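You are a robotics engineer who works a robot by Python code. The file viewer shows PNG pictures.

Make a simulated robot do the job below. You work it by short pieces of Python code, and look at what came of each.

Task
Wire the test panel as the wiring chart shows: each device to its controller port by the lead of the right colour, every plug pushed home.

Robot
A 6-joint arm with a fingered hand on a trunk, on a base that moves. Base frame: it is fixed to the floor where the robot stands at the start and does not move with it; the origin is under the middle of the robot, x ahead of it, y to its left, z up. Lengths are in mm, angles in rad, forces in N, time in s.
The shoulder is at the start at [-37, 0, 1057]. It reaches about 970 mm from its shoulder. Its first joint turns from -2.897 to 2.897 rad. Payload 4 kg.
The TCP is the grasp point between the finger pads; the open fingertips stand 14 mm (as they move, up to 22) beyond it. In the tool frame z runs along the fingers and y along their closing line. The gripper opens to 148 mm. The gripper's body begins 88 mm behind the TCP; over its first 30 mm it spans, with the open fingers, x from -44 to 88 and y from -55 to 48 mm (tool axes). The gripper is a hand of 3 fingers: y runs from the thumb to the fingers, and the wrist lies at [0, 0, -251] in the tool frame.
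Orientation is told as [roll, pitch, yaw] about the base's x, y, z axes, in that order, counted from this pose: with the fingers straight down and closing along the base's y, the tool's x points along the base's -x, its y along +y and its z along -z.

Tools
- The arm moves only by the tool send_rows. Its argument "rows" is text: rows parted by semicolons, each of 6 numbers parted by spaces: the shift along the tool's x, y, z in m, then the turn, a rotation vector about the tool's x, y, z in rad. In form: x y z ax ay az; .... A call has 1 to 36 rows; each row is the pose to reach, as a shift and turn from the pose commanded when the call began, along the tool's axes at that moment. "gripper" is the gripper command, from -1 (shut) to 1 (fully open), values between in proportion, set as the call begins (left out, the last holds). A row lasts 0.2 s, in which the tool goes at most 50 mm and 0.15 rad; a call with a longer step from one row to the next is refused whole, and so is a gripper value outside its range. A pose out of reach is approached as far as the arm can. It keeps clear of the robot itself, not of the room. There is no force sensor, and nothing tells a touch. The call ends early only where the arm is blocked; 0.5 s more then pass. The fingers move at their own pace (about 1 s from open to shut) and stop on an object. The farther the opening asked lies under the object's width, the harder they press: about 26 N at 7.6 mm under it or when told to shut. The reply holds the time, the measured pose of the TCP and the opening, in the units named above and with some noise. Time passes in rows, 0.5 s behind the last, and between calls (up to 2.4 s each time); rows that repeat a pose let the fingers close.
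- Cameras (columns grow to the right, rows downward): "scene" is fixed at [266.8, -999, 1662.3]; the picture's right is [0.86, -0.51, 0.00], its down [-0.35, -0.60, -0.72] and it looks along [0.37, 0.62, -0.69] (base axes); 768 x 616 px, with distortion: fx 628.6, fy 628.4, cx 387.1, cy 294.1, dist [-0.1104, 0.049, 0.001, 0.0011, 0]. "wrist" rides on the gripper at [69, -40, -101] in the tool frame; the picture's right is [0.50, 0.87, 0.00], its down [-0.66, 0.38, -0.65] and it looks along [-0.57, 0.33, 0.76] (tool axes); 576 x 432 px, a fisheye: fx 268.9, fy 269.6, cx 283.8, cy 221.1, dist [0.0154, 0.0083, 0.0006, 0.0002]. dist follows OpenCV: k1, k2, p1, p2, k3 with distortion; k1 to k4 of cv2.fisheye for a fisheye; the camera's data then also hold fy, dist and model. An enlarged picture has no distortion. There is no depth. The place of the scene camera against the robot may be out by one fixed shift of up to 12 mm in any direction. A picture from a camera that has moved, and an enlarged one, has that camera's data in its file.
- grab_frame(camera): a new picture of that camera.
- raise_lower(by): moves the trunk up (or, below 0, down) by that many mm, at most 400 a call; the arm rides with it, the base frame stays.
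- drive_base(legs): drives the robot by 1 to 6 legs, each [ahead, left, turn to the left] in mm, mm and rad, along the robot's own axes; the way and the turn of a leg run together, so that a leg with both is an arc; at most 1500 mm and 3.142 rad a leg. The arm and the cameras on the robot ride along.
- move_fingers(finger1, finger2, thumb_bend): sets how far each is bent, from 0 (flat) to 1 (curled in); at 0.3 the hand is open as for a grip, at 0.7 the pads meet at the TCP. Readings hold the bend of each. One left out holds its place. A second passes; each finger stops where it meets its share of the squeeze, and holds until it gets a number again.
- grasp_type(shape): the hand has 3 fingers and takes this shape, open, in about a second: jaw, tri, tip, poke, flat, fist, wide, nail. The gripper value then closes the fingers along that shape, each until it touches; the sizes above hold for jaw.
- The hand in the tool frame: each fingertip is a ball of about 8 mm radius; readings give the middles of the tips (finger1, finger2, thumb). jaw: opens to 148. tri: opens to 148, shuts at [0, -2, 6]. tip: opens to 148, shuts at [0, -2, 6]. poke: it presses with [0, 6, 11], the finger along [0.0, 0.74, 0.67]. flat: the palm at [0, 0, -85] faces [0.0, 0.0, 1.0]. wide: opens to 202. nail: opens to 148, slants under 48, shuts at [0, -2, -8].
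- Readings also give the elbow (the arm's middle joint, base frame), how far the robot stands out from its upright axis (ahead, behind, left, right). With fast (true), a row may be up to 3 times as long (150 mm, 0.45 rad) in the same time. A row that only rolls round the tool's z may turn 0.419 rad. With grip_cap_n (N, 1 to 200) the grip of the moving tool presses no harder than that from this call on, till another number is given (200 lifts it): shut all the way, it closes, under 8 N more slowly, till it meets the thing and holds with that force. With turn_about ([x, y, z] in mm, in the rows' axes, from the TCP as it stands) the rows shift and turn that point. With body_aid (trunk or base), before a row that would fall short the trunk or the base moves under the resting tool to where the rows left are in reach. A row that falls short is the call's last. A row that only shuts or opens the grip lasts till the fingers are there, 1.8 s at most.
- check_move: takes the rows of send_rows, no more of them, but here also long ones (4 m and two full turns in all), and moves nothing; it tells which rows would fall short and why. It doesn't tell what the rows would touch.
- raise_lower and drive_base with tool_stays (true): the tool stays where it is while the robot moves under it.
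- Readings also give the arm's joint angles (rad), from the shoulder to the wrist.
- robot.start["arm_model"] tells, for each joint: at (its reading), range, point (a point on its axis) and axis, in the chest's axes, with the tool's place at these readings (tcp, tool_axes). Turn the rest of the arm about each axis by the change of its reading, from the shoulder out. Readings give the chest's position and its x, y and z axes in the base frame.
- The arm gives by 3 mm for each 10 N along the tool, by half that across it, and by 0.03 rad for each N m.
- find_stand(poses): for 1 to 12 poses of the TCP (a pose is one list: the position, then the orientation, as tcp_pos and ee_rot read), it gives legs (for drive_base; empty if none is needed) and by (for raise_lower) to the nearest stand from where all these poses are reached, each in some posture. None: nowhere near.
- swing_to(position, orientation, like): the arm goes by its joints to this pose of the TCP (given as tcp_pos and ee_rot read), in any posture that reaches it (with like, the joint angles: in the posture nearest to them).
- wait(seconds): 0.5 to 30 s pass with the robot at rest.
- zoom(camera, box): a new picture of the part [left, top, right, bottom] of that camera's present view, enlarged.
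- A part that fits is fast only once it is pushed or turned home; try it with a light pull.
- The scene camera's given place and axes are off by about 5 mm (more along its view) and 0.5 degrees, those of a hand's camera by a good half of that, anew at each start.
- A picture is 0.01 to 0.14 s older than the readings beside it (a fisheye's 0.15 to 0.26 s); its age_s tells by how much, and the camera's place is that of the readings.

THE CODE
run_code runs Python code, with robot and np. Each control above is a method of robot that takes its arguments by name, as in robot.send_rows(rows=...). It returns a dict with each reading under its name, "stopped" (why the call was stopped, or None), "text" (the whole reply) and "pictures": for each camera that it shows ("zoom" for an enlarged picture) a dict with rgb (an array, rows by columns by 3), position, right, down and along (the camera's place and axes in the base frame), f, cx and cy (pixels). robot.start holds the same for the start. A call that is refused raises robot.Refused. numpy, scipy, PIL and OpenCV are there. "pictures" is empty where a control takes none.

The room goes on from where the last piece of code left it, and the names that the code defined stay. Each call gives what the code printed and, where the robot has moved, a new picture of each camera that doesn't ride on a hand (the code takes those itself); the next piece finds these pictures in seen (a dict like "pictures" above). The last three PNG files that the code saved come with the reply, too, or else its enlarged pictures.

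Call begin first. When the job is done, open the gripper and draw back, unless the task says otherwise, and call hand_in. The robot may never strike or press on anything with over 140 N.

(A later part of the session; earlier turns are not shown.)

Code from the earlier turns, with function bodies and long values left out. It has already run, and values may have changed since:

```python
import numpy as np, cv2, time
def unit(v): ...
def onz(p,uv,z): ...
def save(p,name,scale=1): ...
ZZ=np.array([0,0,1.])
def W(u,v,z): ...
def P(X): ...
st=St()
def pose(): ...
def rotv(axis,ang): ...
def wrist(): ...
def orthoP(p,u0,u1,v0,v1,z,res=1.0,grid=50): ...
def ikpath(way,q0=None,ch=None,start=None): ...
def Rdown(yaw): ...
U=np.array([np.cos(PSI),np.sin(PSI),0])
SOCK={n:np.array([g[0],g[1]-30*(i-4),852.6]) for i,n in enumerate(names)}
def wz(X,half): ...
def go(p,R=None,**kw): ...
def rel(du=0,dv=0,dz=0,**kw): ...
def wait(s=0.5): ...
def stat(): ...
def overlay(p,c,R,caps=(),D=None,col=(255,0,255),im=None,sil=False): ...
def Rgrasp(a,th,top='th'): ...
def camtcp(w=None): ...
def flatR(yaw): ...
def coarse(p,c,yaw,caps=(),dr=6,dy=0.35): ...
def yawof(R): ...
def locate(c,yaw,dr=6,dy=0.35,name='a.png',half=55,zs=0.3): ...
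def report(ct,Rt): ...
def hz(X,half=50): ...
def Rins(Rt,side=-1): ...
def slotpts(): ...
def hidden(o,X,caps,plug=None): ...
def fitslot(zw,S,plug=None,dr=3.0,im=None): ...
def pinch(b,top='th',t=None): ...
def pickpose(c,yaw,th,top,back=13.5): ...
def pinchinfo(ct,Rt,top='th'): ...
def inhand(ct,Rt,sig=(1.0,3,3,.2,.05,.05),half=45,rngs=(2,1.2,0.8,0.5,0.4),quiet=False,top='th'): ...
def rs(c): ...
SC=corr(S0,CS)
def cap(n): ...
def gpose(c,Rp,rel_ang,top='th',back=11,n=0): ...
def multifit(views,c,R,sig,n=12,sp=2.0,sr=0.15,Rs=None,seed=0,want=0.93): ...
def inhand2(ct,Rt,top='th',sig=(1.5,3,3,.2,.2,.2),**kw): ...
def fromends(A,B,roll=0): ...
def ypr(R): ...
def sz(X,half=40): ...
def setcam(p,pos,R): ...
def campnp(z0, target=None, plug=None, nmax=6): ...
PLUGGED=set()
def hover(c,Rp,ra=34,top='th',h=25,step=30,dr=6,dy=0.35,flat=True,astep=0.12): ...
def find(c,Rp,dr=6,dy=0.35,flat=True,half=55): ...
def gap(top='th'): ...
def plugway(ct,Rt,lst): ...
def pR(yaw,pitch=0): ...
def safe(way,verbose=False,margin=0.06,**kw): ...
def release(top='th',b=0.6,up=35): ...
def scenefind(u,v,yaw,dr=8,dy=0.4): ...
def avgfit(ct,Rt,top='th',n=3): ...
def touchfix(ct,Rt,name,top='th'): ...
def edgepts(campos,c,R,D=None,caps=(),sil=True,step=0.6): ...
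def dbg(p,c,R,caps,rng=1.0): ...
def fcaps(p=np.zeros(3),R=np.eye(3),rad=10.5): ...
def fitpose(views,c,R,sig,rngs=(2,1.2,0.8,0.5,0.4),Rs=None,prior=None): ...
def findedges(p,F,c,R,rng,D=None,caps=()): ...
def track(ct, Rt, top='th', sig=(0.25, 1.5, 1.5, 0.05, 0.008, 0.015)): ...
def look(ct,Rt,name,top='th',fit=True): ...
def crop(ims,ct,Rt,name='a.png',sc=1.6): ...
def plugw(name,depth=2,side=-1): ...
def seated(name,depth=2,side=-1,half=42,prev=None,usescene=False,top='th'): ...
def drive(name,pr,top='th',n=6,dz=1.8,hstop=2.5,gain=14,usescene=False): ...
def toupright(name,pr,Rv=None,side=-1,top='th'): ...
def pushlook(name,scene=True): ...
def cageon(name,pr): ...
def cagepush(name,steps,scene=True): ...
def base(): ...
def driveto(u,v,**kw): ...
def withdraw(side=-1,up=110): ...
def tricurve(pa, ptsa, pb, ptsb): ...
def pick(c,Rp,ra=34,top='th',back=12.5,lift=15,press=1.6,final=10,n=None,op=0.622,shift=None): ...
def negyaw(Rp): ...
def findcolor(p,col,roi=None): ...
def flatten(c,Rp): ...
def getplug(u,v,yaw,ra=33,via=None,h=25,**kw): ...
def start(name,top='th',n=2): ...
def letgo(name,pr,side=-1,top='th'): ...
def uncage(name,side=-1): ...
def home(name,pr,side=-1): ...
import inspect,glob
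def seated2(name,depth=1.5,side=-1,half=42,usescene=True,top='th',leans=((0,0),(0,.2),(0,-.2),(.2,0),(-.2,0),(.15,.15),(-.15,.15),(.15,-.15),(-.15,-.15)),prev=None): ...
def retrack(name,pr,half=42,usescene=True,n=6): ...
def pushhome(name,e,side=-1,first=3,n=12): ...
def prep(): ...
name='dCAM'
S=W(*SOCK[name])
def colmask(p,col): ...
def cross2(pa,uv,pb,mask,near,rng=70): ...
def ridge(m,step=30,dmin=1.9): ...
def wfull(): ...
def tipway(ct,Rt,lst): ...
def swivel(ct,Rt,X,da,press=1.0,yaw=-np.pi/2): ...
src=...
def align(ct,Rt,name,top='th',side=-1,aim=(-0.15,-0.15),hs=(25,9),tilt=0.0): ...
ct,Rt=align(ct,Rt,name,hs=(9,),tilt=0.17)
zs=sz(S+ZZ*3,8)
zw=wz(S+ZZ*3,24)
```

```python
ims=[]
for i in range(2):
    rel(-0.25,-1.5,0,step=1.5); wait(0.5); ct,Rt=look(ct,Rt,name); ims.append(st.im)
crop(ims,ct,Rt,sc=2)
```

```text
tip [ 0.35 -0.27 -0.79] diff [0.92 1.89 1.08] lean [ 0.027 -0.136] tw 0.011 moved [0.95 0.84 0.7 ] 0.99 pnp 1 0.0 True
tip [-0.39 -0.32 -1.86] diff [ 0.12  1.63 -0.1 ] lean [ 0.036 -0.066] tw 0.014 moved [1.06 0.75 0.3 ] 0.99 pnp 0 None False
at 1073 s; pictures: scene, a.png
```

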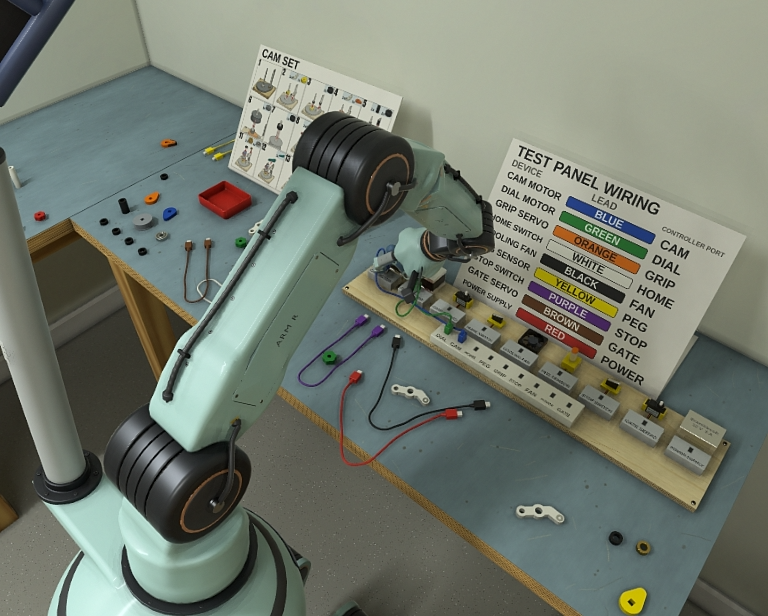

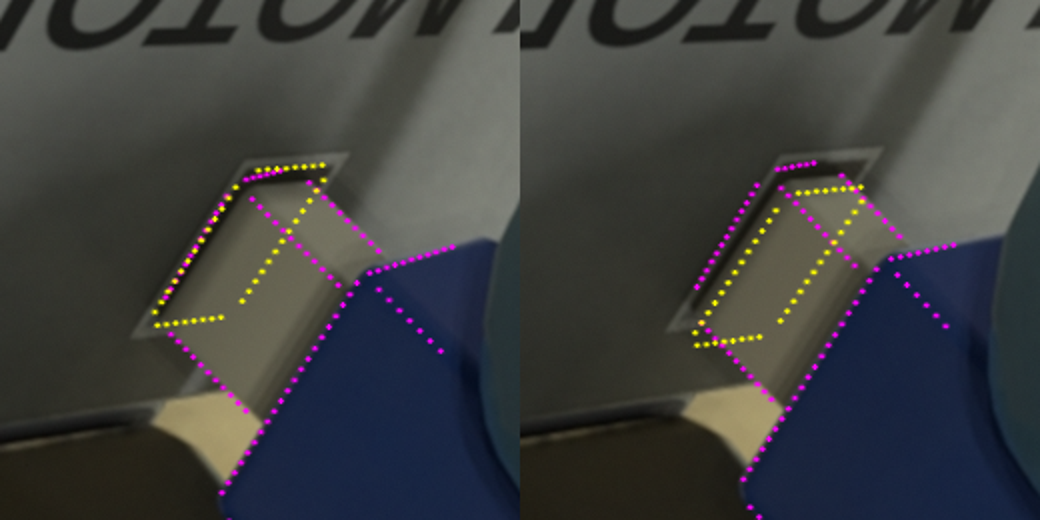

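```python
pr=start(name); save(np.hstack(st.ims),'a.png',0.9); save(sz(S+W(0,-10,15),25),'b.png')
```

```text
dCAM sh [-0.3  0.7  5.9] lean [ 0.05  -0.045] tw -0.01 0.99 give [-0.   1.6 -0.1] pinch [-11.8  -1.2   2.3] gap 26.1 pnp 0
dCAM sh [-0.1  0.6  5.1] lean [0.063 0.028] tw -0.01 0.95 give [-0.8  2.  -0.4] pinch [-13.   -0.7   3.4] gap 26.1 pnp 0
dCAM sh [ 1.5 -1.2  5. ] lean [0.06  0.033] tw -0.03 0.96 give [ 0.1 -0.7  0.7] pinch [-13.4  -0.7   4.2] gap 25.4 pnp 0
at 1077 s; pictures: scene, a.png, b.png
```

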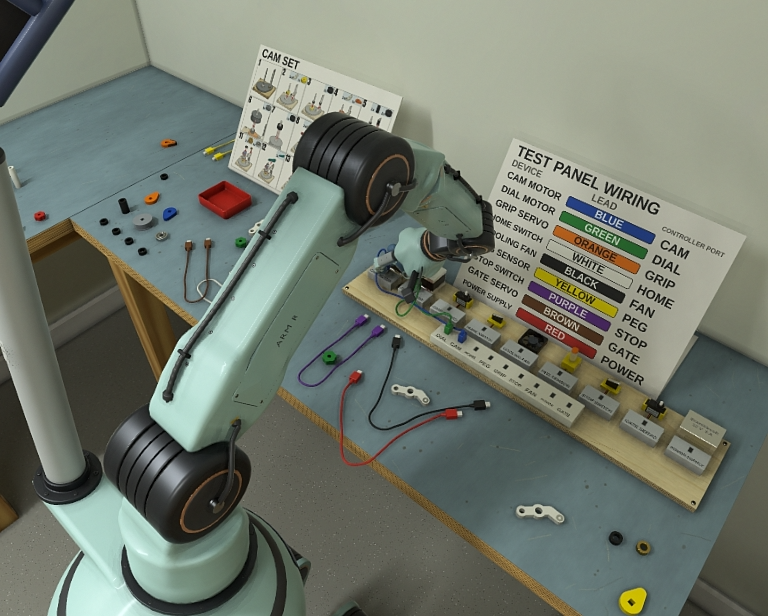

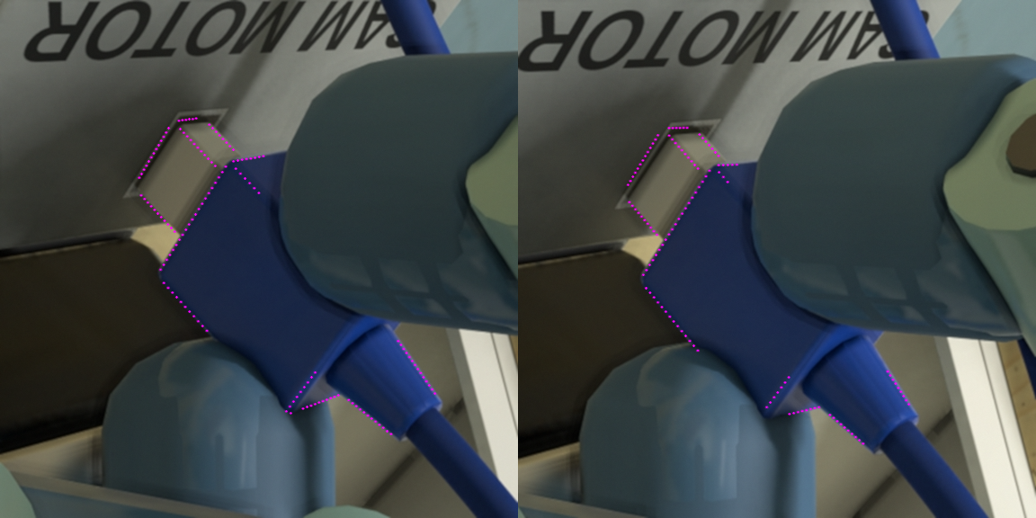

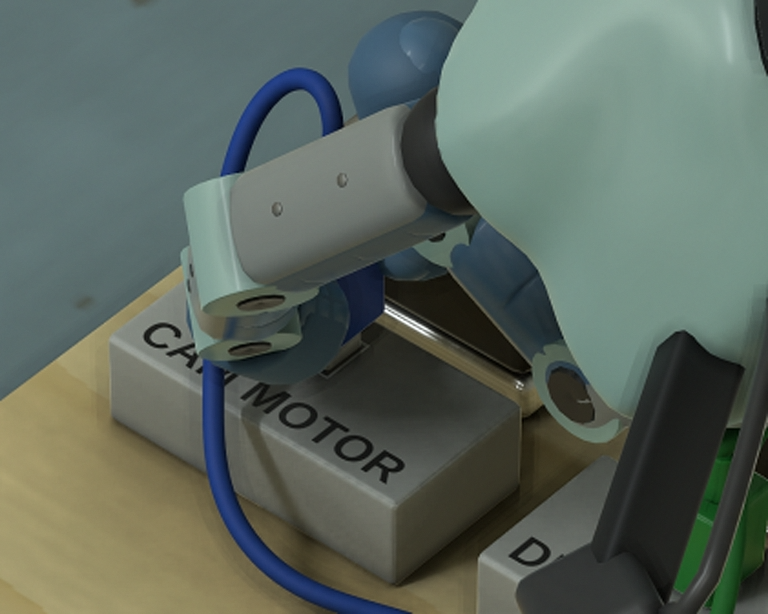

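```python
src='''
def regrip(name,pr,back=14.5,top='th',f=14):
    pin=st.pin.copy(); cap(10); pinch(0.668,top); wait(0.5)
    pr=seated(name,prev=pr,top=top); d=pr[1]@(np.array([-back,0,0.3])-st.pin); p,R=st.cmd; go(p+d,R,step=3); wait(0.5)
    cap(8); pinch(0.76,top); cap(f); pinch(0.76,top); wait(0.5); return seated(name,prev=pr,top=top)
'''
open('lib22.py','a').write(src); exec(src)
pr=regrip(name,pr,15); i0=st.im
pr=drive(name,pr,n=3,dz=1.6,hstop=3); 
```

```text
dCAM sh [ 1.4 -1.6  6.5] lean [ 0.042 -0.076] tw -0.02 0.94 give [-0.4 -0.7  0.8] pinch [-11.5   0.6   1.7] gap 27.0 pnp 0
dCAM sh [ 1.7 -0.7  6.8] lean [ 0.053 -0.108] tw 0.31 0.93 give [1.  0.7 0.3] pinch [-13.4   0.3   2.6] gap 26.3 pnp 0
dCAM sh [ 0.9 -0.3  7.1] lean [ 0.041 -0.085] tw 0.36 0.93 give [0.1 2.1 0.3] pinch [-13.1   0.2   3. ] gap 26.7 pnp 0
dCAM sh [ 2.1 -1.3  7.1] lean [ 0.048 -0.04 ] tw 0.36 0.99 give [0.8 0.8 1.4] pinch [-12.8  -0.3   3. ] gap 25.5 pnp 0
dCAM sh [ 2.4 -1.5  7.4] lean [ 0.025 -0.053] tw 0.41 0.8 give [1.5 0.9 2.5] pinch [-12.6   0.2   3.5] gap 25.4 pnp 0
at 1088 s; pictures: scene, a.png
```

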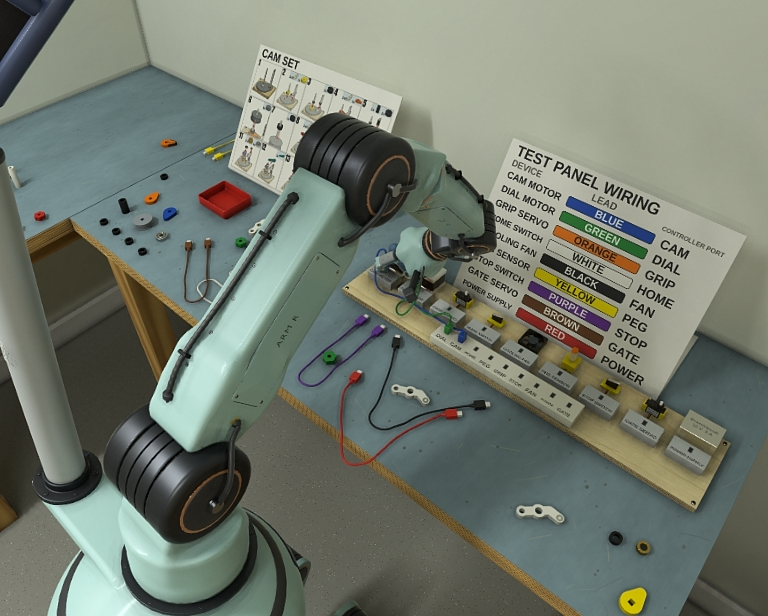

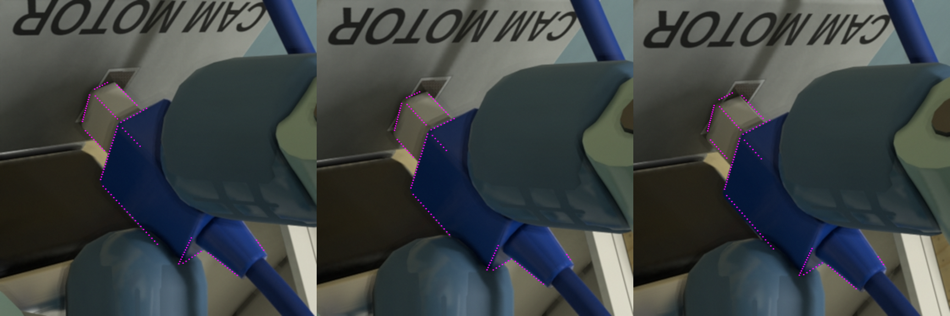

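```python
p,R=st.ptool; ct=R.T@(pr[0]-p); Rt=R.T@pr[1]
rel(-1,0,11,step=4); cap(10); pinch(0.75); wait(0.5); PLUGGED.discard(name)
ct,Rt=inhand2(ct,Rt); save(st.im,'a.png'); stat()
```

```text
sh [-0.4  1.9 17.4] ang 74.7 ax_x 0.258 n_x -0.792 {'n': 52, 'good': 0.85} tips in plug frame [[-1.5, -17.7, -0.6], [-8.6, -4.0, 13.8]]
t 1091.3 cmd [ 620.6 -464.   880.4] err [1.4 0.6 0.3] q [-0.    0.61  0.    1.61  0.96  0.97 -2.22] w 36.6 bend [0.7, 0.68, 1.0] tips [[9.5, 2.2, 2.7], [-11.3, 4.7, 5.1], [0.0, 27.7, -41.1]]
at 1091 s; pictures: scene, a.png
```

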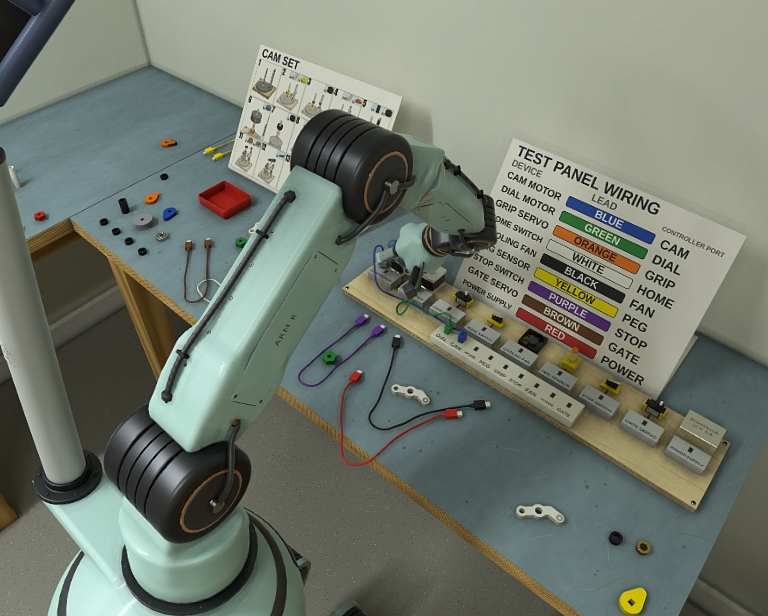

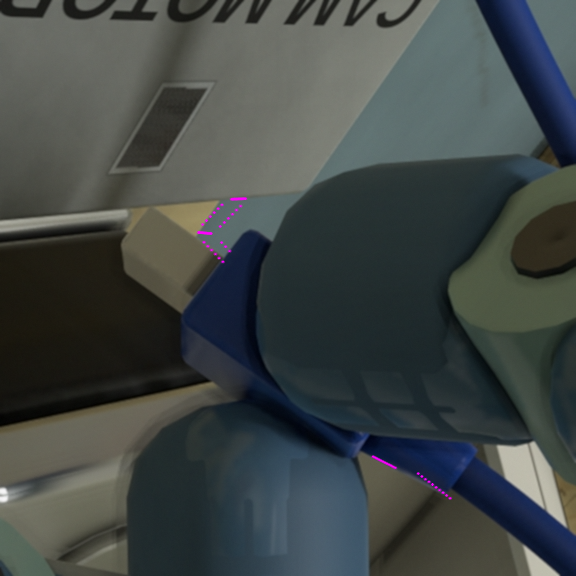

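```python
T=np.array(st.r['fingertips'])[:2]; m=T.mean(0); x=unit(T[0]-T[1]); best=None
zt,zw=hz(m+[0,-8,6],45); caps=fcaps(rad=10)
for ang in (50,62,75):
  for back in (9,13):
    a=np.array([0,-np.sin(np.radians(ang)),np.cos(np.radians(ang))]); a=unit(a-x*(a@x)); R1=np.array([a,np.cross(x,a),x]).T
    c2,R2,info=multifit([(zt,caps)],m+a*back,R1,(1.5,3,3,.25,.25,.25),n=4)
    sc=info['good']*min(1,info['n']/70); print(ang,back,info)
    if best is None or sc>best[0]: best=(sc,c2,R2)
ct,Rt=best[1:]; save(overlay(zt,ct,Rt,caps),'a.png'); pinchinfo(ct,Rt); print(Rt, np.degrees(np.arctan2(-Rt[1,0],Rt[2,0])))
```

```text
50 9 {'n': 104, 'good': 0.67}
50 13 {'n': 111, 'good': 0.77}
62 9 {'n': 106, 'good': 0.81}
62 13 {'n': 94, 'good': 0.9}
75 9 {'n': 60, 'good': 0.63}
75 13 {'n': 88, 'good': 0.91}
tips in plug frame [[-7.0, 12.5, 8.7], [-11.3, 3.5, -9.9]]
[[ 0.112  0.306  0.945]
 [-0.978 -0.134  0.159]
 [ 0.176 -0.942  0.285]] 79.82599517356893
at 1091 s; pictures: a.png
```

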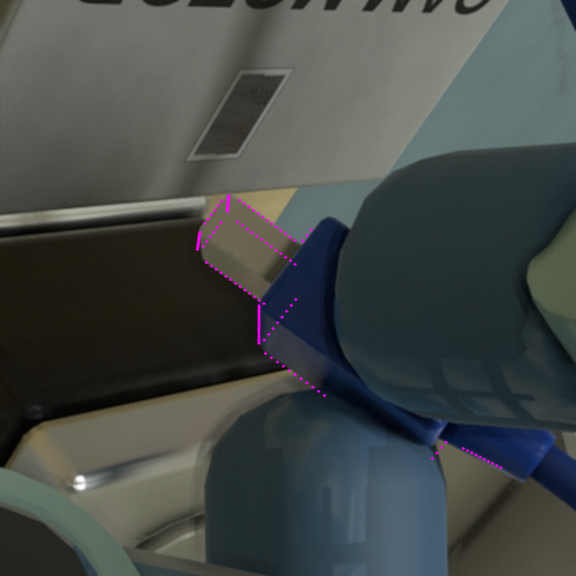

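```python
zs=sz(W(560,-470,840),70)
save(np.hstack([orthoP(SC,440,700,-620,-300,852.6,0.5,20),orthoP(zs,440,700,-620,-300,833,0.5,20)]),'a.png')
for y in (-5.48,-5.3):
    p,R=gpose(W(572,-430,838),flatR(y),33,'th',12.5,3); pv,Rv=gpose(W(572,-430,838),flatR(y),85,'th',12.5,3)
    q=ikpath([(pv+ZZ*60,Rdown(-1.3)),(pv+ZZ*60,Rdown(-2.6)),(pv+ZZ*60,Rv),(p+ZZ*50,R),(p,R)],start=st.cmd); print(y,q[::4].round(2),q[-1].round(2))
```

```text
-5.48 [[-0.04  0.54  0.    1.69  0.92  0.85 -2.01  0.  ]
 [-0.26  0.41  0.    1.75  0.3   0.64 -0.71  0.  ]
 [-0.39  0.46  0.    1.59 -0.08  0.92  0.36  0.  ]
 [-0.39  0.46  0.    1.59 -0.08  0.92  1.1   0.  ]
 [-0.38  0.45  0.    1.61 -0.06  0.9   1.82  0.  ]
 [-0.38  0.42  0.    1.66 -0.04  0.82  2.55  0.  ]
 [-0.23  0.27  0.    2.13  1.5   0.29  1.15  0.  ]] [-0.12  0.51  0.    2.29  2.39  0.85  0.12  0.  ]
-5.3 [[-0.04  0.54  0.    1.69  0.92  0.85 -2.01  0.  ]
 [-0.25  0.41  0.    1.75  0.3   0.64 -0.71  0.  ]
 [-0.39  0.46  0.    1.59 -0.08  0.92  0.36  0.  ]
 [-0.39  0.46  0.    1.59 -0.08  0.92  1.1   0.  ]
 [-0.38  0.45  0.    1.61 -0.05  0.9   1.82  0.  ]
 [-0.37  0.42  0.    1.67 -0.02  0.82  2.54  0.  ]
 [-0.11  0.33  0.    2.16  1.75  0.58  0.67  0.  ]] [-0.05  0.53  0.    2.2   2.07  0.86  0.24  0.  ]
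at 1091 s; pictures: a.png
```

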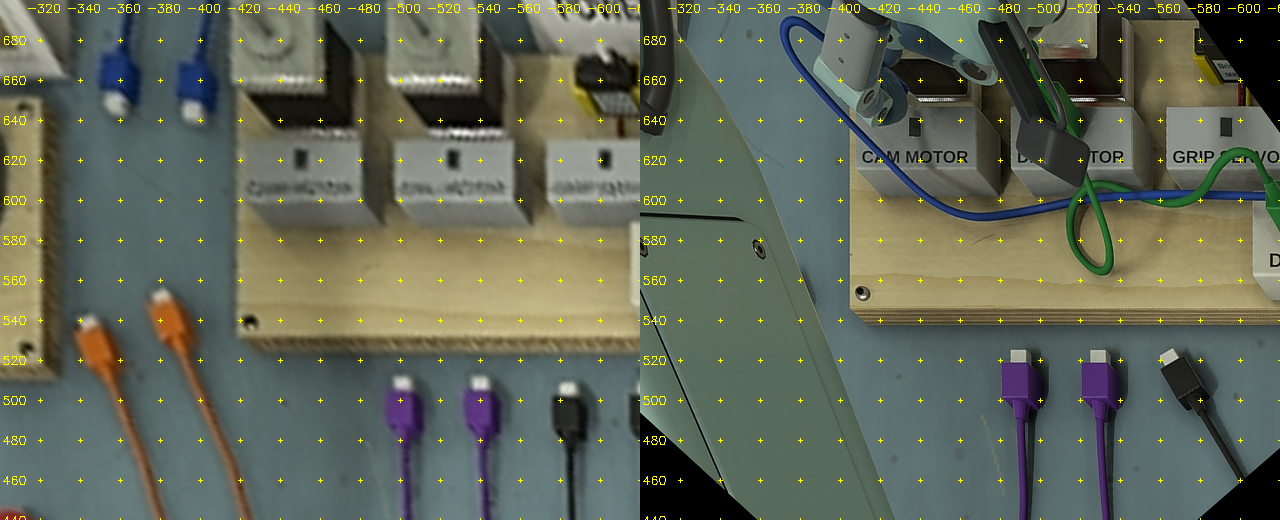

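```python
TZ0=820.8; TZB=832.8
p0,R0_=st.cmd
a=P(R0_@Rt[:,0]); print(a)
Rv=Rdown(0); Rv2=Rdown(1.15)
pin=np.array([0,3.5,4.])
def pw(X,R): return (np.asarray(X)-R@pin,R)
ax=Rv2@Rt[:,0]; print('plug dir',P(ax),'normal',P(Rv2@Rt[:,2]))
Rr=rotv(W(np.cos(-0.4),np.sin(-0.4),0),0.45)@Rv2; print('normal rolled',P(Rr@Rt[:,2]),P(Rr@Rt[:,0]),'hand z',P(Rr[:,2]))
Rr2=rotv(W(np.cos(-0.4),np.sin(-0.4),0),-0.45)@Rv2; print('normal rolled',P(Rr2@Rt[:,2]),P(Rr2@Rt[:,0]),'hand z',P(Rr2[:,2]))
safe([(p0+ZZ*15+W(-12,0,0),R0_),pw(W(585,-448,900),Rv),pw(W(568,-445,875),Rv2)],step=10,astep=0.08,verbose=True); wait(0.5)
save(wrist(),'b.png',1.2); save(sz(W(570,-470,860),50),'a.png'); stat()
```

```text
[-0.111 -0.6   -0.792]
plug dir [ 0.847 -0.501 -0.176] normal [-0.531 -0.798 -0.285]
normal rolled [-0.447 -0.598 -0.666] [ 0.882 -0.419 -0.215] hand z [ 0.169  0.401 -0.9  ]
normal rolled [-0.543 -0.826  0.153] [ 0.823 -0.56  -0.101] hand z [-0.169 -0.401 -0.9  ]
[[-0.    0.56  0.    1.66  0.95  0.97 -2.2   0.  ]
 [-0.08  0.5   0.    1.66  0.73  0.88 -1.98  0.  ]
 [-0.17  0.47  0.    1.64  0.46  0.83 -1.71  0.  ]
 [-0.26  0.47  0.    1.61  0.18  0.85 -1.42  0.  ]
 [-0.35  0.48  0.    1.56 -0.08  0.93 -1.18  0.  ]
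 [-0.35  0.49  0.    1.57 -0.08  0.92 -1.36  0.  ]
 [-0.36  0.49  0.    1.58 -0.08  0.91 -1.55  0.  ]
 [-0.36  0.49  0.    1.59 -0.08  0.89 -1.74  0.  ]
 [-0.36  0.49  0.    1.6  -0.08  0.88 -1.93  0.  ]
 [-0.36  0.49  0.    1.61 -0.08  0.87 -2.11  0.  ]
 [-0.37  0.5   0.    1.63 -0.08  0.86 -2.3   0.  ]] [-0.37  0.5   0.    1.63 -0.08  0.86 -2.3   0.  ]
t 1097.7 cmd [ 571.2 -446.4  879. ] err [2.  1.5 0.8] q [-0.36  0.5   0.    1.62 -0.08  0.86 -2.3 ] w 36.5 bend [0.7, 0.68, 1.0] tips [[7.4, 3.4, 3.5], [-11.3, 4.7, 5.1], [0.0, 27.7, -41.1]]
at 1098 s; pictures: scene, b.png, a.png
```

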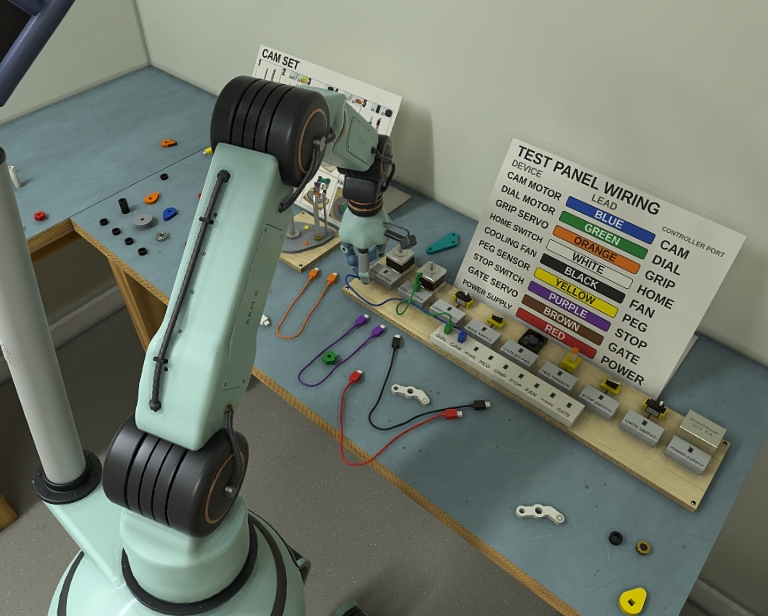

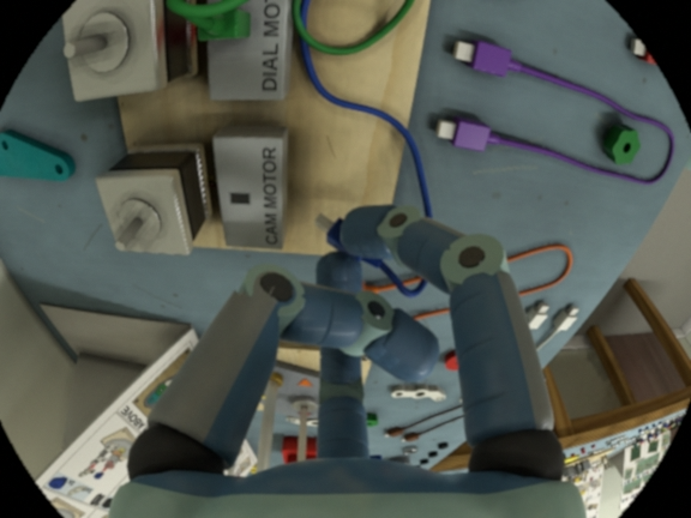

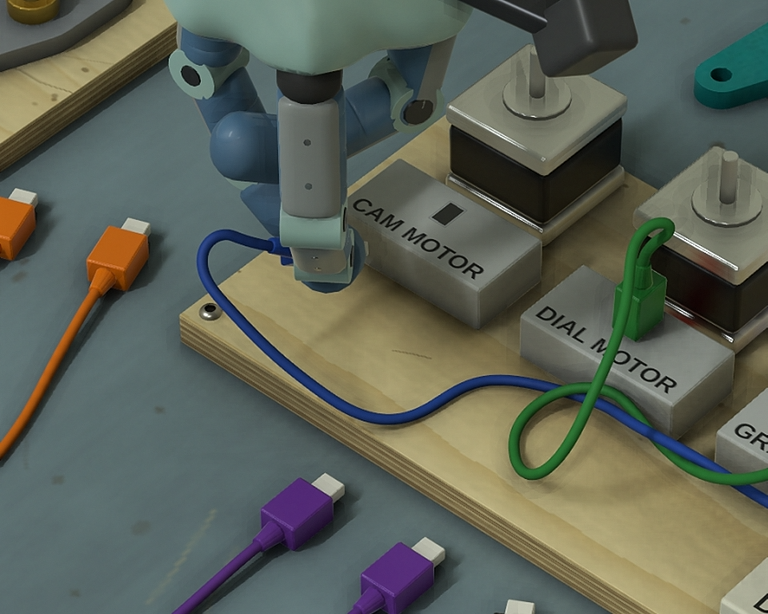

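```python
safe([pw(W(566,-447,858),Rr),pw(W(566,-447,TZB+13.5),Rr)],step=8,astep=0.09); wait(0.5)
cap(20); pinch(0.64); pinch(0.6); wait(0.5); safe([pw(W(566,-447,875),Rr),pw(W(566,-447,885),Rv2)],step=10,astep=0.09); wait(0.5)
save(wrist(),'b.png',1.2); save(sz(W(570,-450,840),35),'a.png')
```

```text
[[-0.31  0.45  0.    1.74  0.1   0.69 -2.49  0.  ]
 [-0.25  0.42  0.    1.84  0.38  0.56 -2.78  0.  ]
 [-0.18  0.42  0.    1.92  0.78  0.5  -3.21  0.  ]
 [-0.18  0.44  0.    1.92  0.81  0.48 -3.25  0.  ]] [-0.18  0.44  0.    1.92  0.81  0.48 -3.25  0.  ]
Traceback (most recent call last):
  File "code164", line 1, in <module>
    safe([pw(W(566,-447,858),Rr),pw(W(566,-447,TZB+13.5),Rr)],step=8,astep=0.09); wait(0.5)
    ~~~~^^^^^^^^^^^^^^^^^^^^^^^^^^^^^^^^^^^^^^^^^^^^^^^^^^^^^^^^^^^^^^^^^^^^^^^^
RuntimeError: path not safe
at 1098 s; pictures: none, as the robot has not moved
```

```python
Rv2=Rdown(0.85); Rr=rotv(W(np.cos(-0.7),np.sin(-0.7),0),0.4)@Rv2
safe([pw(W(566,-447,858),Rr),pw(W(566,-447,TZB+13.5),Rr)],step=8,astep=0.09,verbose=True); wait(0.5)
cap(20); pinch(0.64); pinch(0.6); wait(0.5); safe([pw(W(566,-447,875),Rr),pw(W(566,-447,885),Rv2)],step=10,astep=0.09); wait(0.5)
save(wrist(),'b.png',1.2); save(sz(W(570,-450,840),35),'a.png')
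```

```text
[[-0.32  0.45  0.    1.75  0.04  0.68 -2.33  0.  ]
 [-0.28  0.41  0.    1.86  0.23  0.5  -2.43  0.  ]
 [-0.25  0.38  0.    1.98  0.6   0.34 -2.72  0.  ]
 [-0.25  0.41  0.    1.98  0.65  0.32 -2.77  0.  ]] [-0.25  0.41  0.    1.98  0.65  0.32 -2.77  0.  ]
at 1107 s; pictures: scene, b.png, a.png
```

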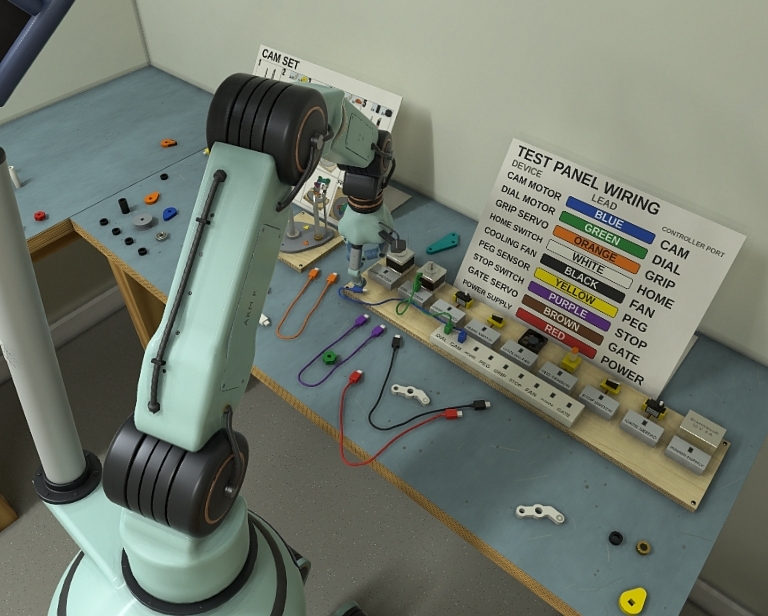

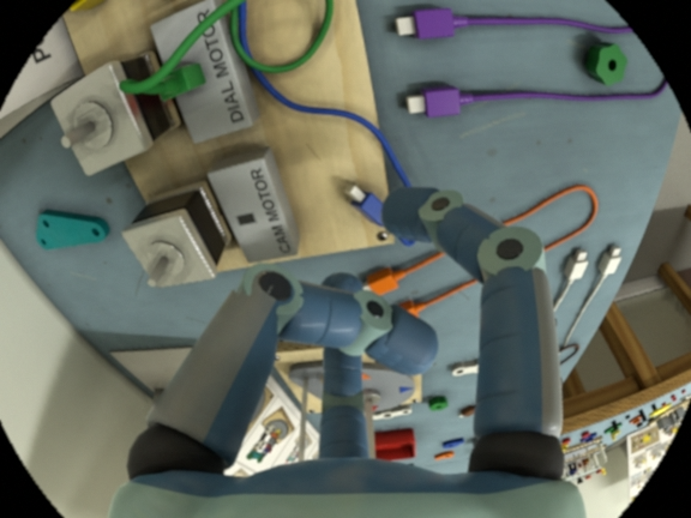

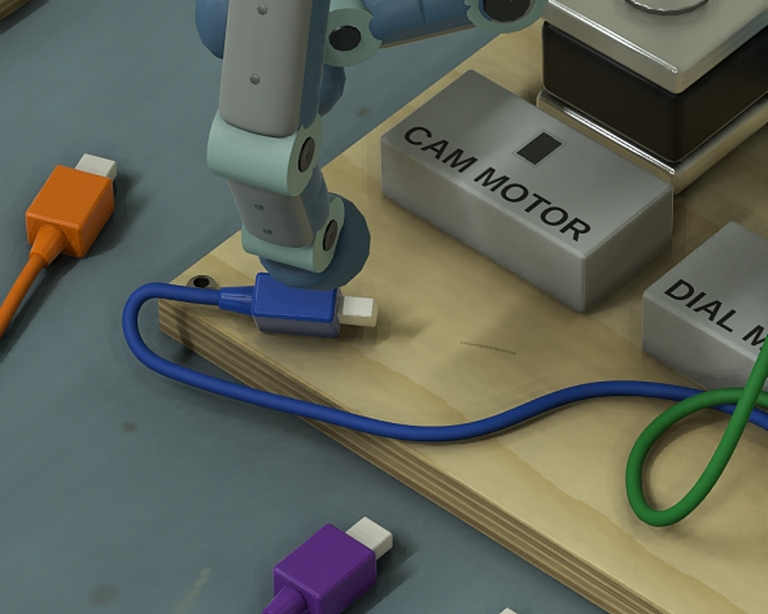

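```python
TZ=TZB
zs=sz(W(570,-450,840),35); a=P(onz(zs,(340,310),TZ+5)); b=P(onz(zs,(255,303),TZ+5)); print(a,b)
c,Rp=scenefind(a[0],a[1],np.arctan2(a[1]-b[1],a[0]-b[0])); i0=st.im
y=yawof(Rp); cv=c-18*Rp[:,0]; cv[2]=TZ+5; Rf=flatR(y-np.pi)
p,R=gpose(cv,Rf,88,'th',9,3)
safe([(p+ZZ*60,Rdown(-0.6)),(p+ZZ*60,R),(p+ZZ*28,R)],free=True,verbose=True); wait(0.5)
c,Rp=find(c,Rp,dr=3,dy=0.15); save(np.hstack([cv2.resize(i0,(720,576)),st.im]),'a.png',0.8)
```

```text
[ 564.379 -442.628  837.8  ] [ 553.863 -427.188  837.8  ]
scene plug [ 565.7 -441.7  837.9] [-0.878  0.051 -0.246] {'n': 160, 'good': 0.64}
[[-0.37  0.47  0.    1.63 -0.08  0.87 -1.82  0.  ]
 [-0.38  0.46  0.    1.64 -0.08  0.88 -1.63  0.  ]
 [-0.38  0.46  0.    1.64 -0.08  0.88 -1.44  0.  ]
 [-0.39  0.46  0.    1.64 -0.09  0.89 -1.25  0.  ]
 [-0.39  0.45  0.    1.64 -0.09  0.89 -1.07  0.  ]
 [-0.4   0.45  0.    1.64 -0.09  0.89 -0.88  0.  ]
 [-0.41  0.44  0.    1.64 -0.09  0.9  -0.69  0.  ]
 [-0.41  0.44  0.    1.64 -0.09  0.9  -0.5   0.  ]
 [-0.41  0.44  0.    1.64 -0.09  0.91 -0.32  0.  ]
 [-0.41  0.44  0.    1.64 -0.08  0.91 -0.14  0.  ]
 [-0.41  0.44  0.    1.63 -0.08  0.91  0.04  0.  ]
 [-0.41  0.44  0.    1.63 -0.07  0.92  0.22  0.  ]
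 [-0.41  0.45  0.    1.63 -0.07  0.92  0.4   0.  ]
 [-0.4   0.45  0.    1.63 -0.06  0.92  0.58  0.  ]
 [-0.4   0.45  0.    1.63 -0.06  0.92  0.76  0.  ]
 [-0.4   0.45  0.    1.63 -0.05  0.92  0.94  0.  ]
 [-0.4   0.44  0.    1.63 -0.05  0.92  1.12  0.  ]
 [-0.4   0.44  0.    1.63 -0.04  0.91  1.3   0.  ]
 [-0.39  0.49  0.    1.65 -0.05  0.85  1.3   0.  ]] [-0.39  0.49  0.    1.65 -0.05  0.85  1.3   0.  ]
plug [ 561.1 -446.3  840.7] [-0.912 -0.142  0.052] {'n': 183, 'good': 0.76} low -0.7 e [ 0.7  0.7 -0.6]
at 1114 s; pictures: scene, a.png
```

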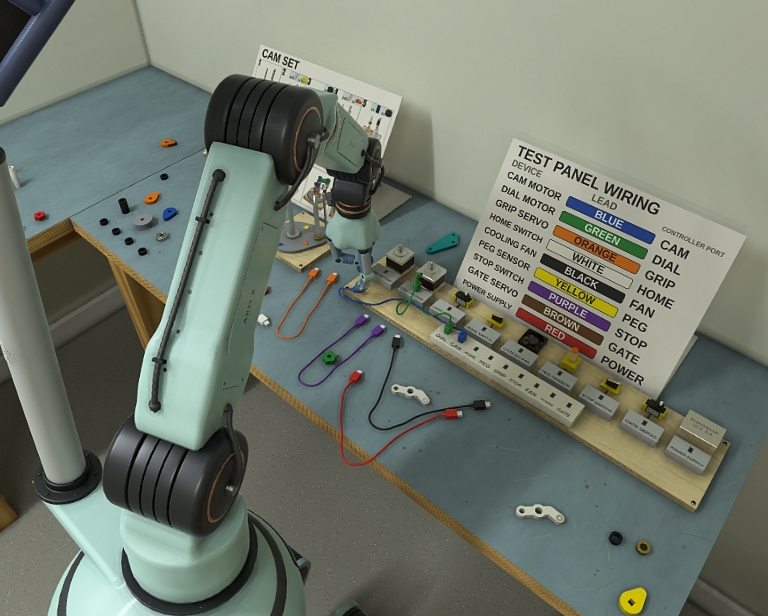

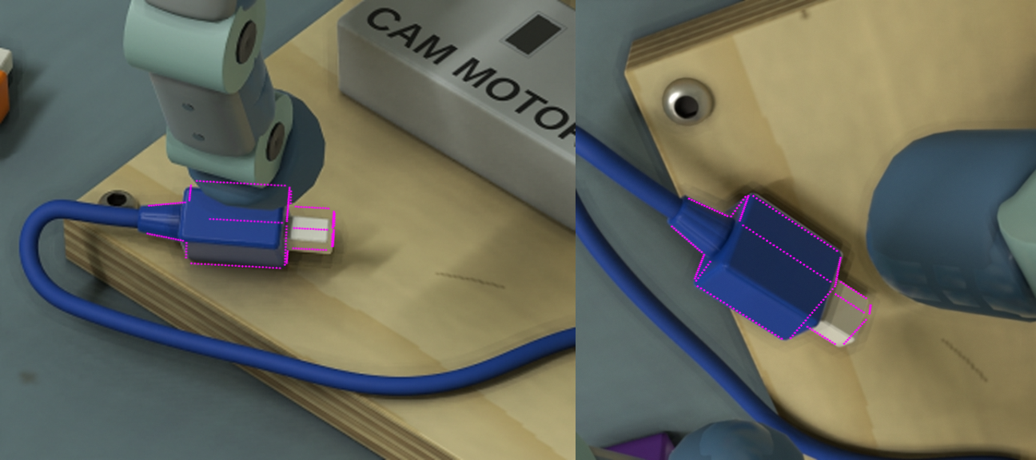

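```python
z=wz(c-6*Rp[:,0],55); p,R=camtcp(z); caps=fcaps(p,R,10.5); zs=sz(c,20)
c2,R2,info=multifit([(z,caps),(zs,caps)],W(562,-445,TZ+7),flatR(-0.9)@rotv([1,0,0],np.pi/2),[3,3,1,.15,.15,.2],n=8,sp=1.5,sr=0.08); print(P(c2),ypr(R2),info)
i0=overlay(z,c2,R2,caps)
y=yawof(R2); lat=flatR(y)[:,1]; mid=c2-9*R2[:,0]; mid[2]=TZ+15
t2=np.array(st.r['fingertips'][1]); Rh=st.cmd[1]; print('finger2 offset',P(Rh@t2),'lat',P(lat))
go(mid-lat*19-Rh@t2+ZZ*12,Rh,step=10); go(mid-lat*19-Rh@t2,Rh,step=6); go(mid+lat*1-Rh@t2,Rh,step=5); wait(0.5); rel(dz=25,step=10); wait(0.5)
save(np.hstack([i0,wz(mid,55)['rgb']]),'a.png',0.8)
```

```text
[ 561.258 -445.159  842.056] [-0.99  -0.01   2.079] {'n': 288, 'good': 0.96}
finger2 offset [ -9.314 -24.944  -7.102] lat [0.836 0.549 0.   ]
at 1119 s; pictures: scene, a.png
```

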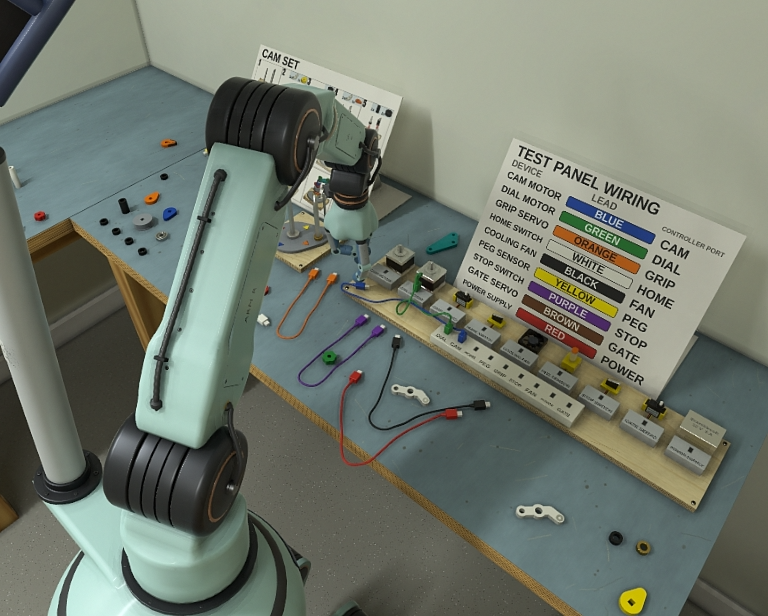

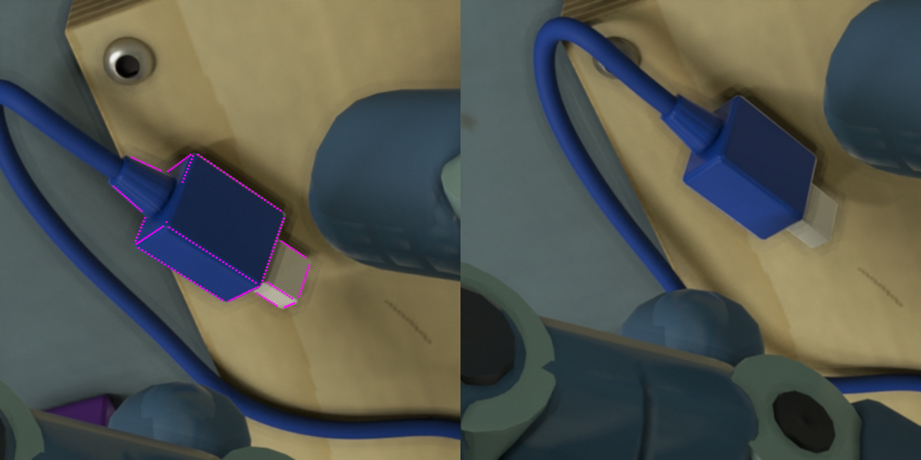

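```python
def fit2(c,R,sig=[3,3,2,.3,.3,.3],n=8,scene=True,half=55):
    z=wz(c-6*R[:,0],half); p,Rm=camtcp(z); caps=fcaps(p,Rm,10.5); vs=[(z,caps)]
    if scene: vs.append((sz(c,20),caps))
    c2,R2,info=multifit(vs,c,R,sig,n=n,sp=2,sr=0.15); st.im=overlay(z,c2,R2,caps); st.info=info; st.e=p-st.cmd[0]; print(P(c2).round(1),ypr(R2),info); return c2,R2
c2,R2=fit2(c2+lat*11,R2); i0=st.im
y=yawof(R2); lat=flatR(y)[:,1]; mid=c2-9*R2[:,0]; mid[2]=TZ+10+8-0.5
t1=np.array(st.r['fingertips'][0]); Rh=st.cmd[1]
go(mid+ZZ*22+lat*1-Rh@t1,Rh,step=10); go(mid+ZZ*9+lat*1-Rh@t1,Rh,step=6); go(mid-lat*5-Rh@t1,Rh,step=3); wait(0.5); i1=sz(mid,20)['rgb']; rel(dz=25,step=10); go(st.cmd[0]+lat*20); wait(0.5)
save(np.hstack([i0,cv2.resize(i1,(720,576)),wz(mid,55)['rgb']]),'a.png',0.6)
```

```text
[ 572.1 -441.4  841.5] [-1.081  0.006  1.872] {'n': 321, 'good': 0.83}
at 1125 s; pictures: scene, a.png
```

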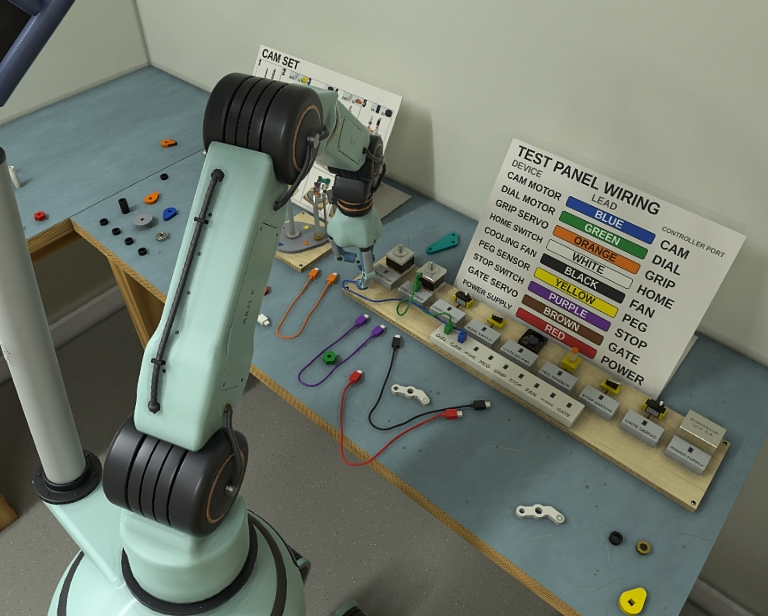

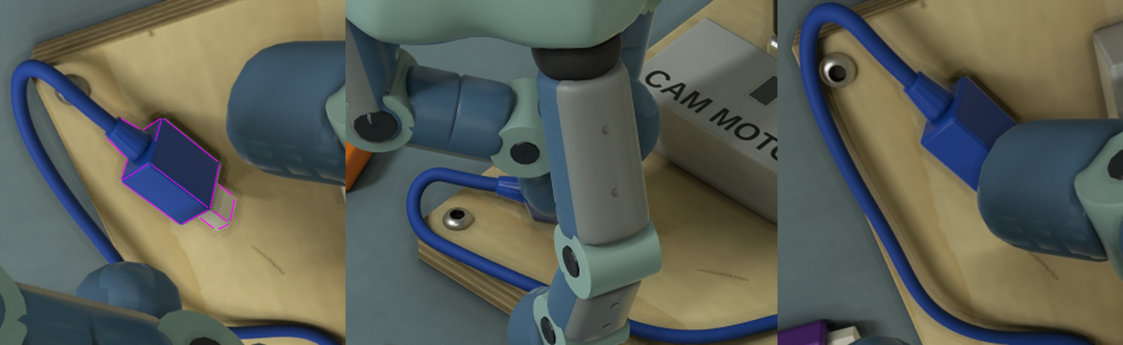

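```python
go(st.cmd[0]+lat*22+ZZ*3); wait(0.5)
c2,R2=fit2(c2+lat*4,R2,n=12); save(st.im,'a.png'); save(sz(c2,25),'b.png')
```

```text
[ 578.9 -438.6  841.2] [-1.098 -0.002  1.883] {'n': 334, 'good': 0.78}
at 1126 s; pictures: scene, a.png, b.png
```

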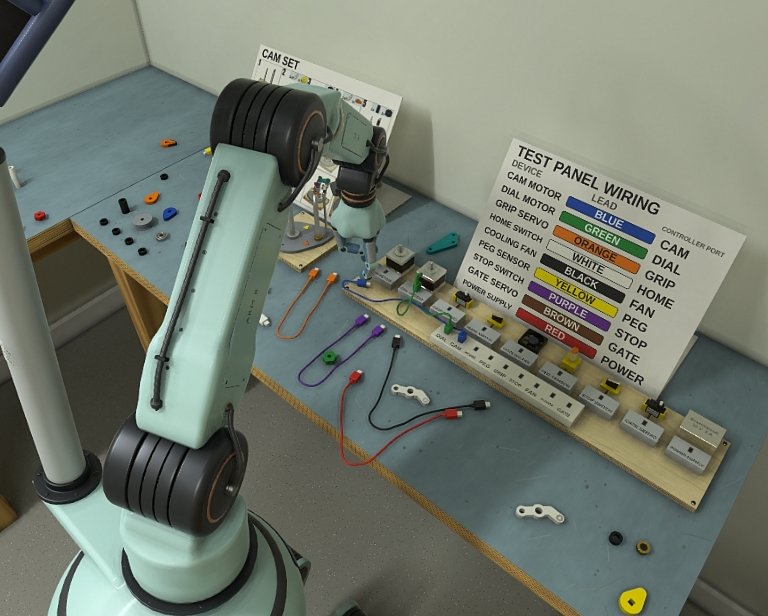

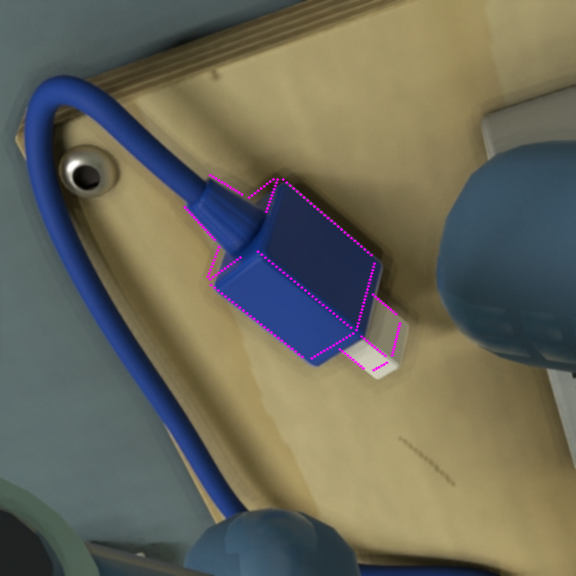

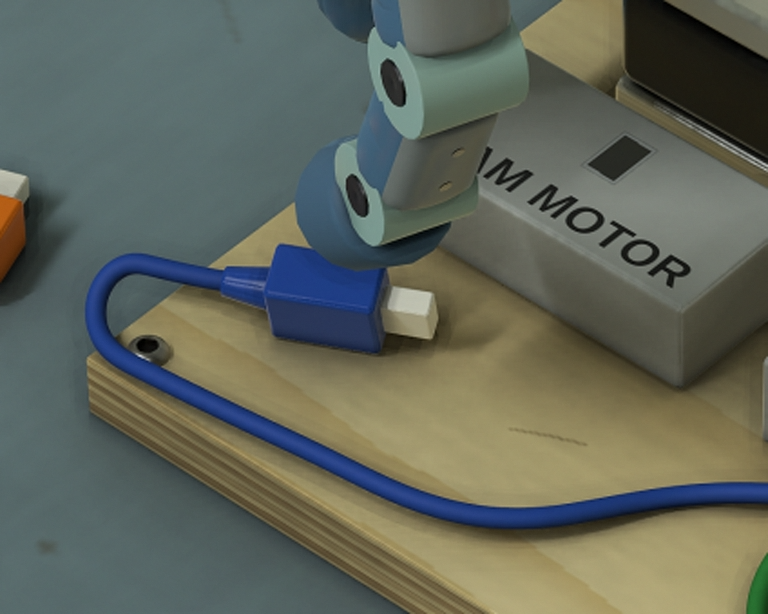

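```python
c2,R2=fit2(c2,flatR(-1.1)@rotv([1,0,0],np.pi/2),sig=[2,2,1,.05,.05,.1],n=4)
y=yawof(R2); mid=c2-9*R2[:,0]; mid[2]=TZ+9.0
Rh=Rgrasp(flatR(y-np.pi)[:,0],0.0); e=st.e*0.6; e[2]=0
MID2=np.array([0,6,5.5]); 
go(mid+ZZ*25-Rh@MID2-e,Rh,step=12); pinch(0.635); go(mid-Rh@MID2-e,Rh,step=6); wait(0.5)
for k in (6,8,10):
    cap(k); pinch(0.76); wait(0.5); print(k,round(gap(),1))
    if gap()<24: break
rel(dz=14,step=5); cap(10); pinch(0.76); wait(0.5); print(gap())
y1=0.95; m1=W(574,-428,TZ)-9*flatR(y1)[:,0]; R1=Rgrasp(flatR(y1-np.pi)[:,0],0.0)
Rr=rotv(flatR(y1)[:,0],0.75)@R1; print('hand z',P(Rr[:,2]))
safe([(m1+ZZ*30-R1@MID2,R1),(m1+ZZ*30-Rr@MID2,Rr)],step=8,astep=0.1,verbose=True); wait(0.5)
save(sz(m1+ZZ*20,35),'a.png'); save(wrist(),'b.png',1.2); print(gap())
```

```text
[ 580.  -437.9  841.2] [-1.093 -0.042  1.552] {'n': 317, 'good': 0.53}
6 22.9
23.874044483497137
hand z [-0.554  0.396 -0.732]
[[-0.4   0.54  0.    1.6  -0.09  0.83  1.37  0.  ]
 [-0.4   0.54  0.    1.61 -0.09  0.83  1.18  0.  ]
 [-0.39  0.54  0.    1.61 -0.09  0.83  0.99  0.  ]
 [-0.39  0.53  0.    1.62 -0.09  0.83  0.8   0.  ]
 [-0.39  0.53  0.    1.62 -0.09  0.83  0.62  0.  ]
 [-0.39  0.53  0.    1.62 -0.09  0.83  0.43  0.  ]
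 [-0.39  0.52  0.    1.63 -0.09  0.83  0.24  0.  ]
 [-0.39  0.52  0.    1.63 -0.09  0.83  0.05  0.  ]
 [-0.38  0.51  0.    1.64 -0.09  0.83 -0.14  0.  ]
 [-0.38  0.51  0.    1.64 -0.09  0.83 -0.32  0.  ]
 [-0.38  0.51  0.    1.65 -0.09  0.83 -0.51  0.  ]
 [-0.31  0.57  0.    1.53  0.12  0.99 -0.71  0.  ]
 [-0.24  0.66  0.    1.4   0.26  1.17 -0.84  0.  ]
 [-0.19  0.76  0.    1.25  0.37  1.37 -0.91  0.  ]
 [-0.14  0.88  0.    1.1   0.47  1.57 -0.94  0.  ]] [-0.14  0.88  0.    1.1   0.47  1.57 -0.94  0.  ]
24.426624818013643
at 1142 s; pictures: scene, a.png, b.png
```

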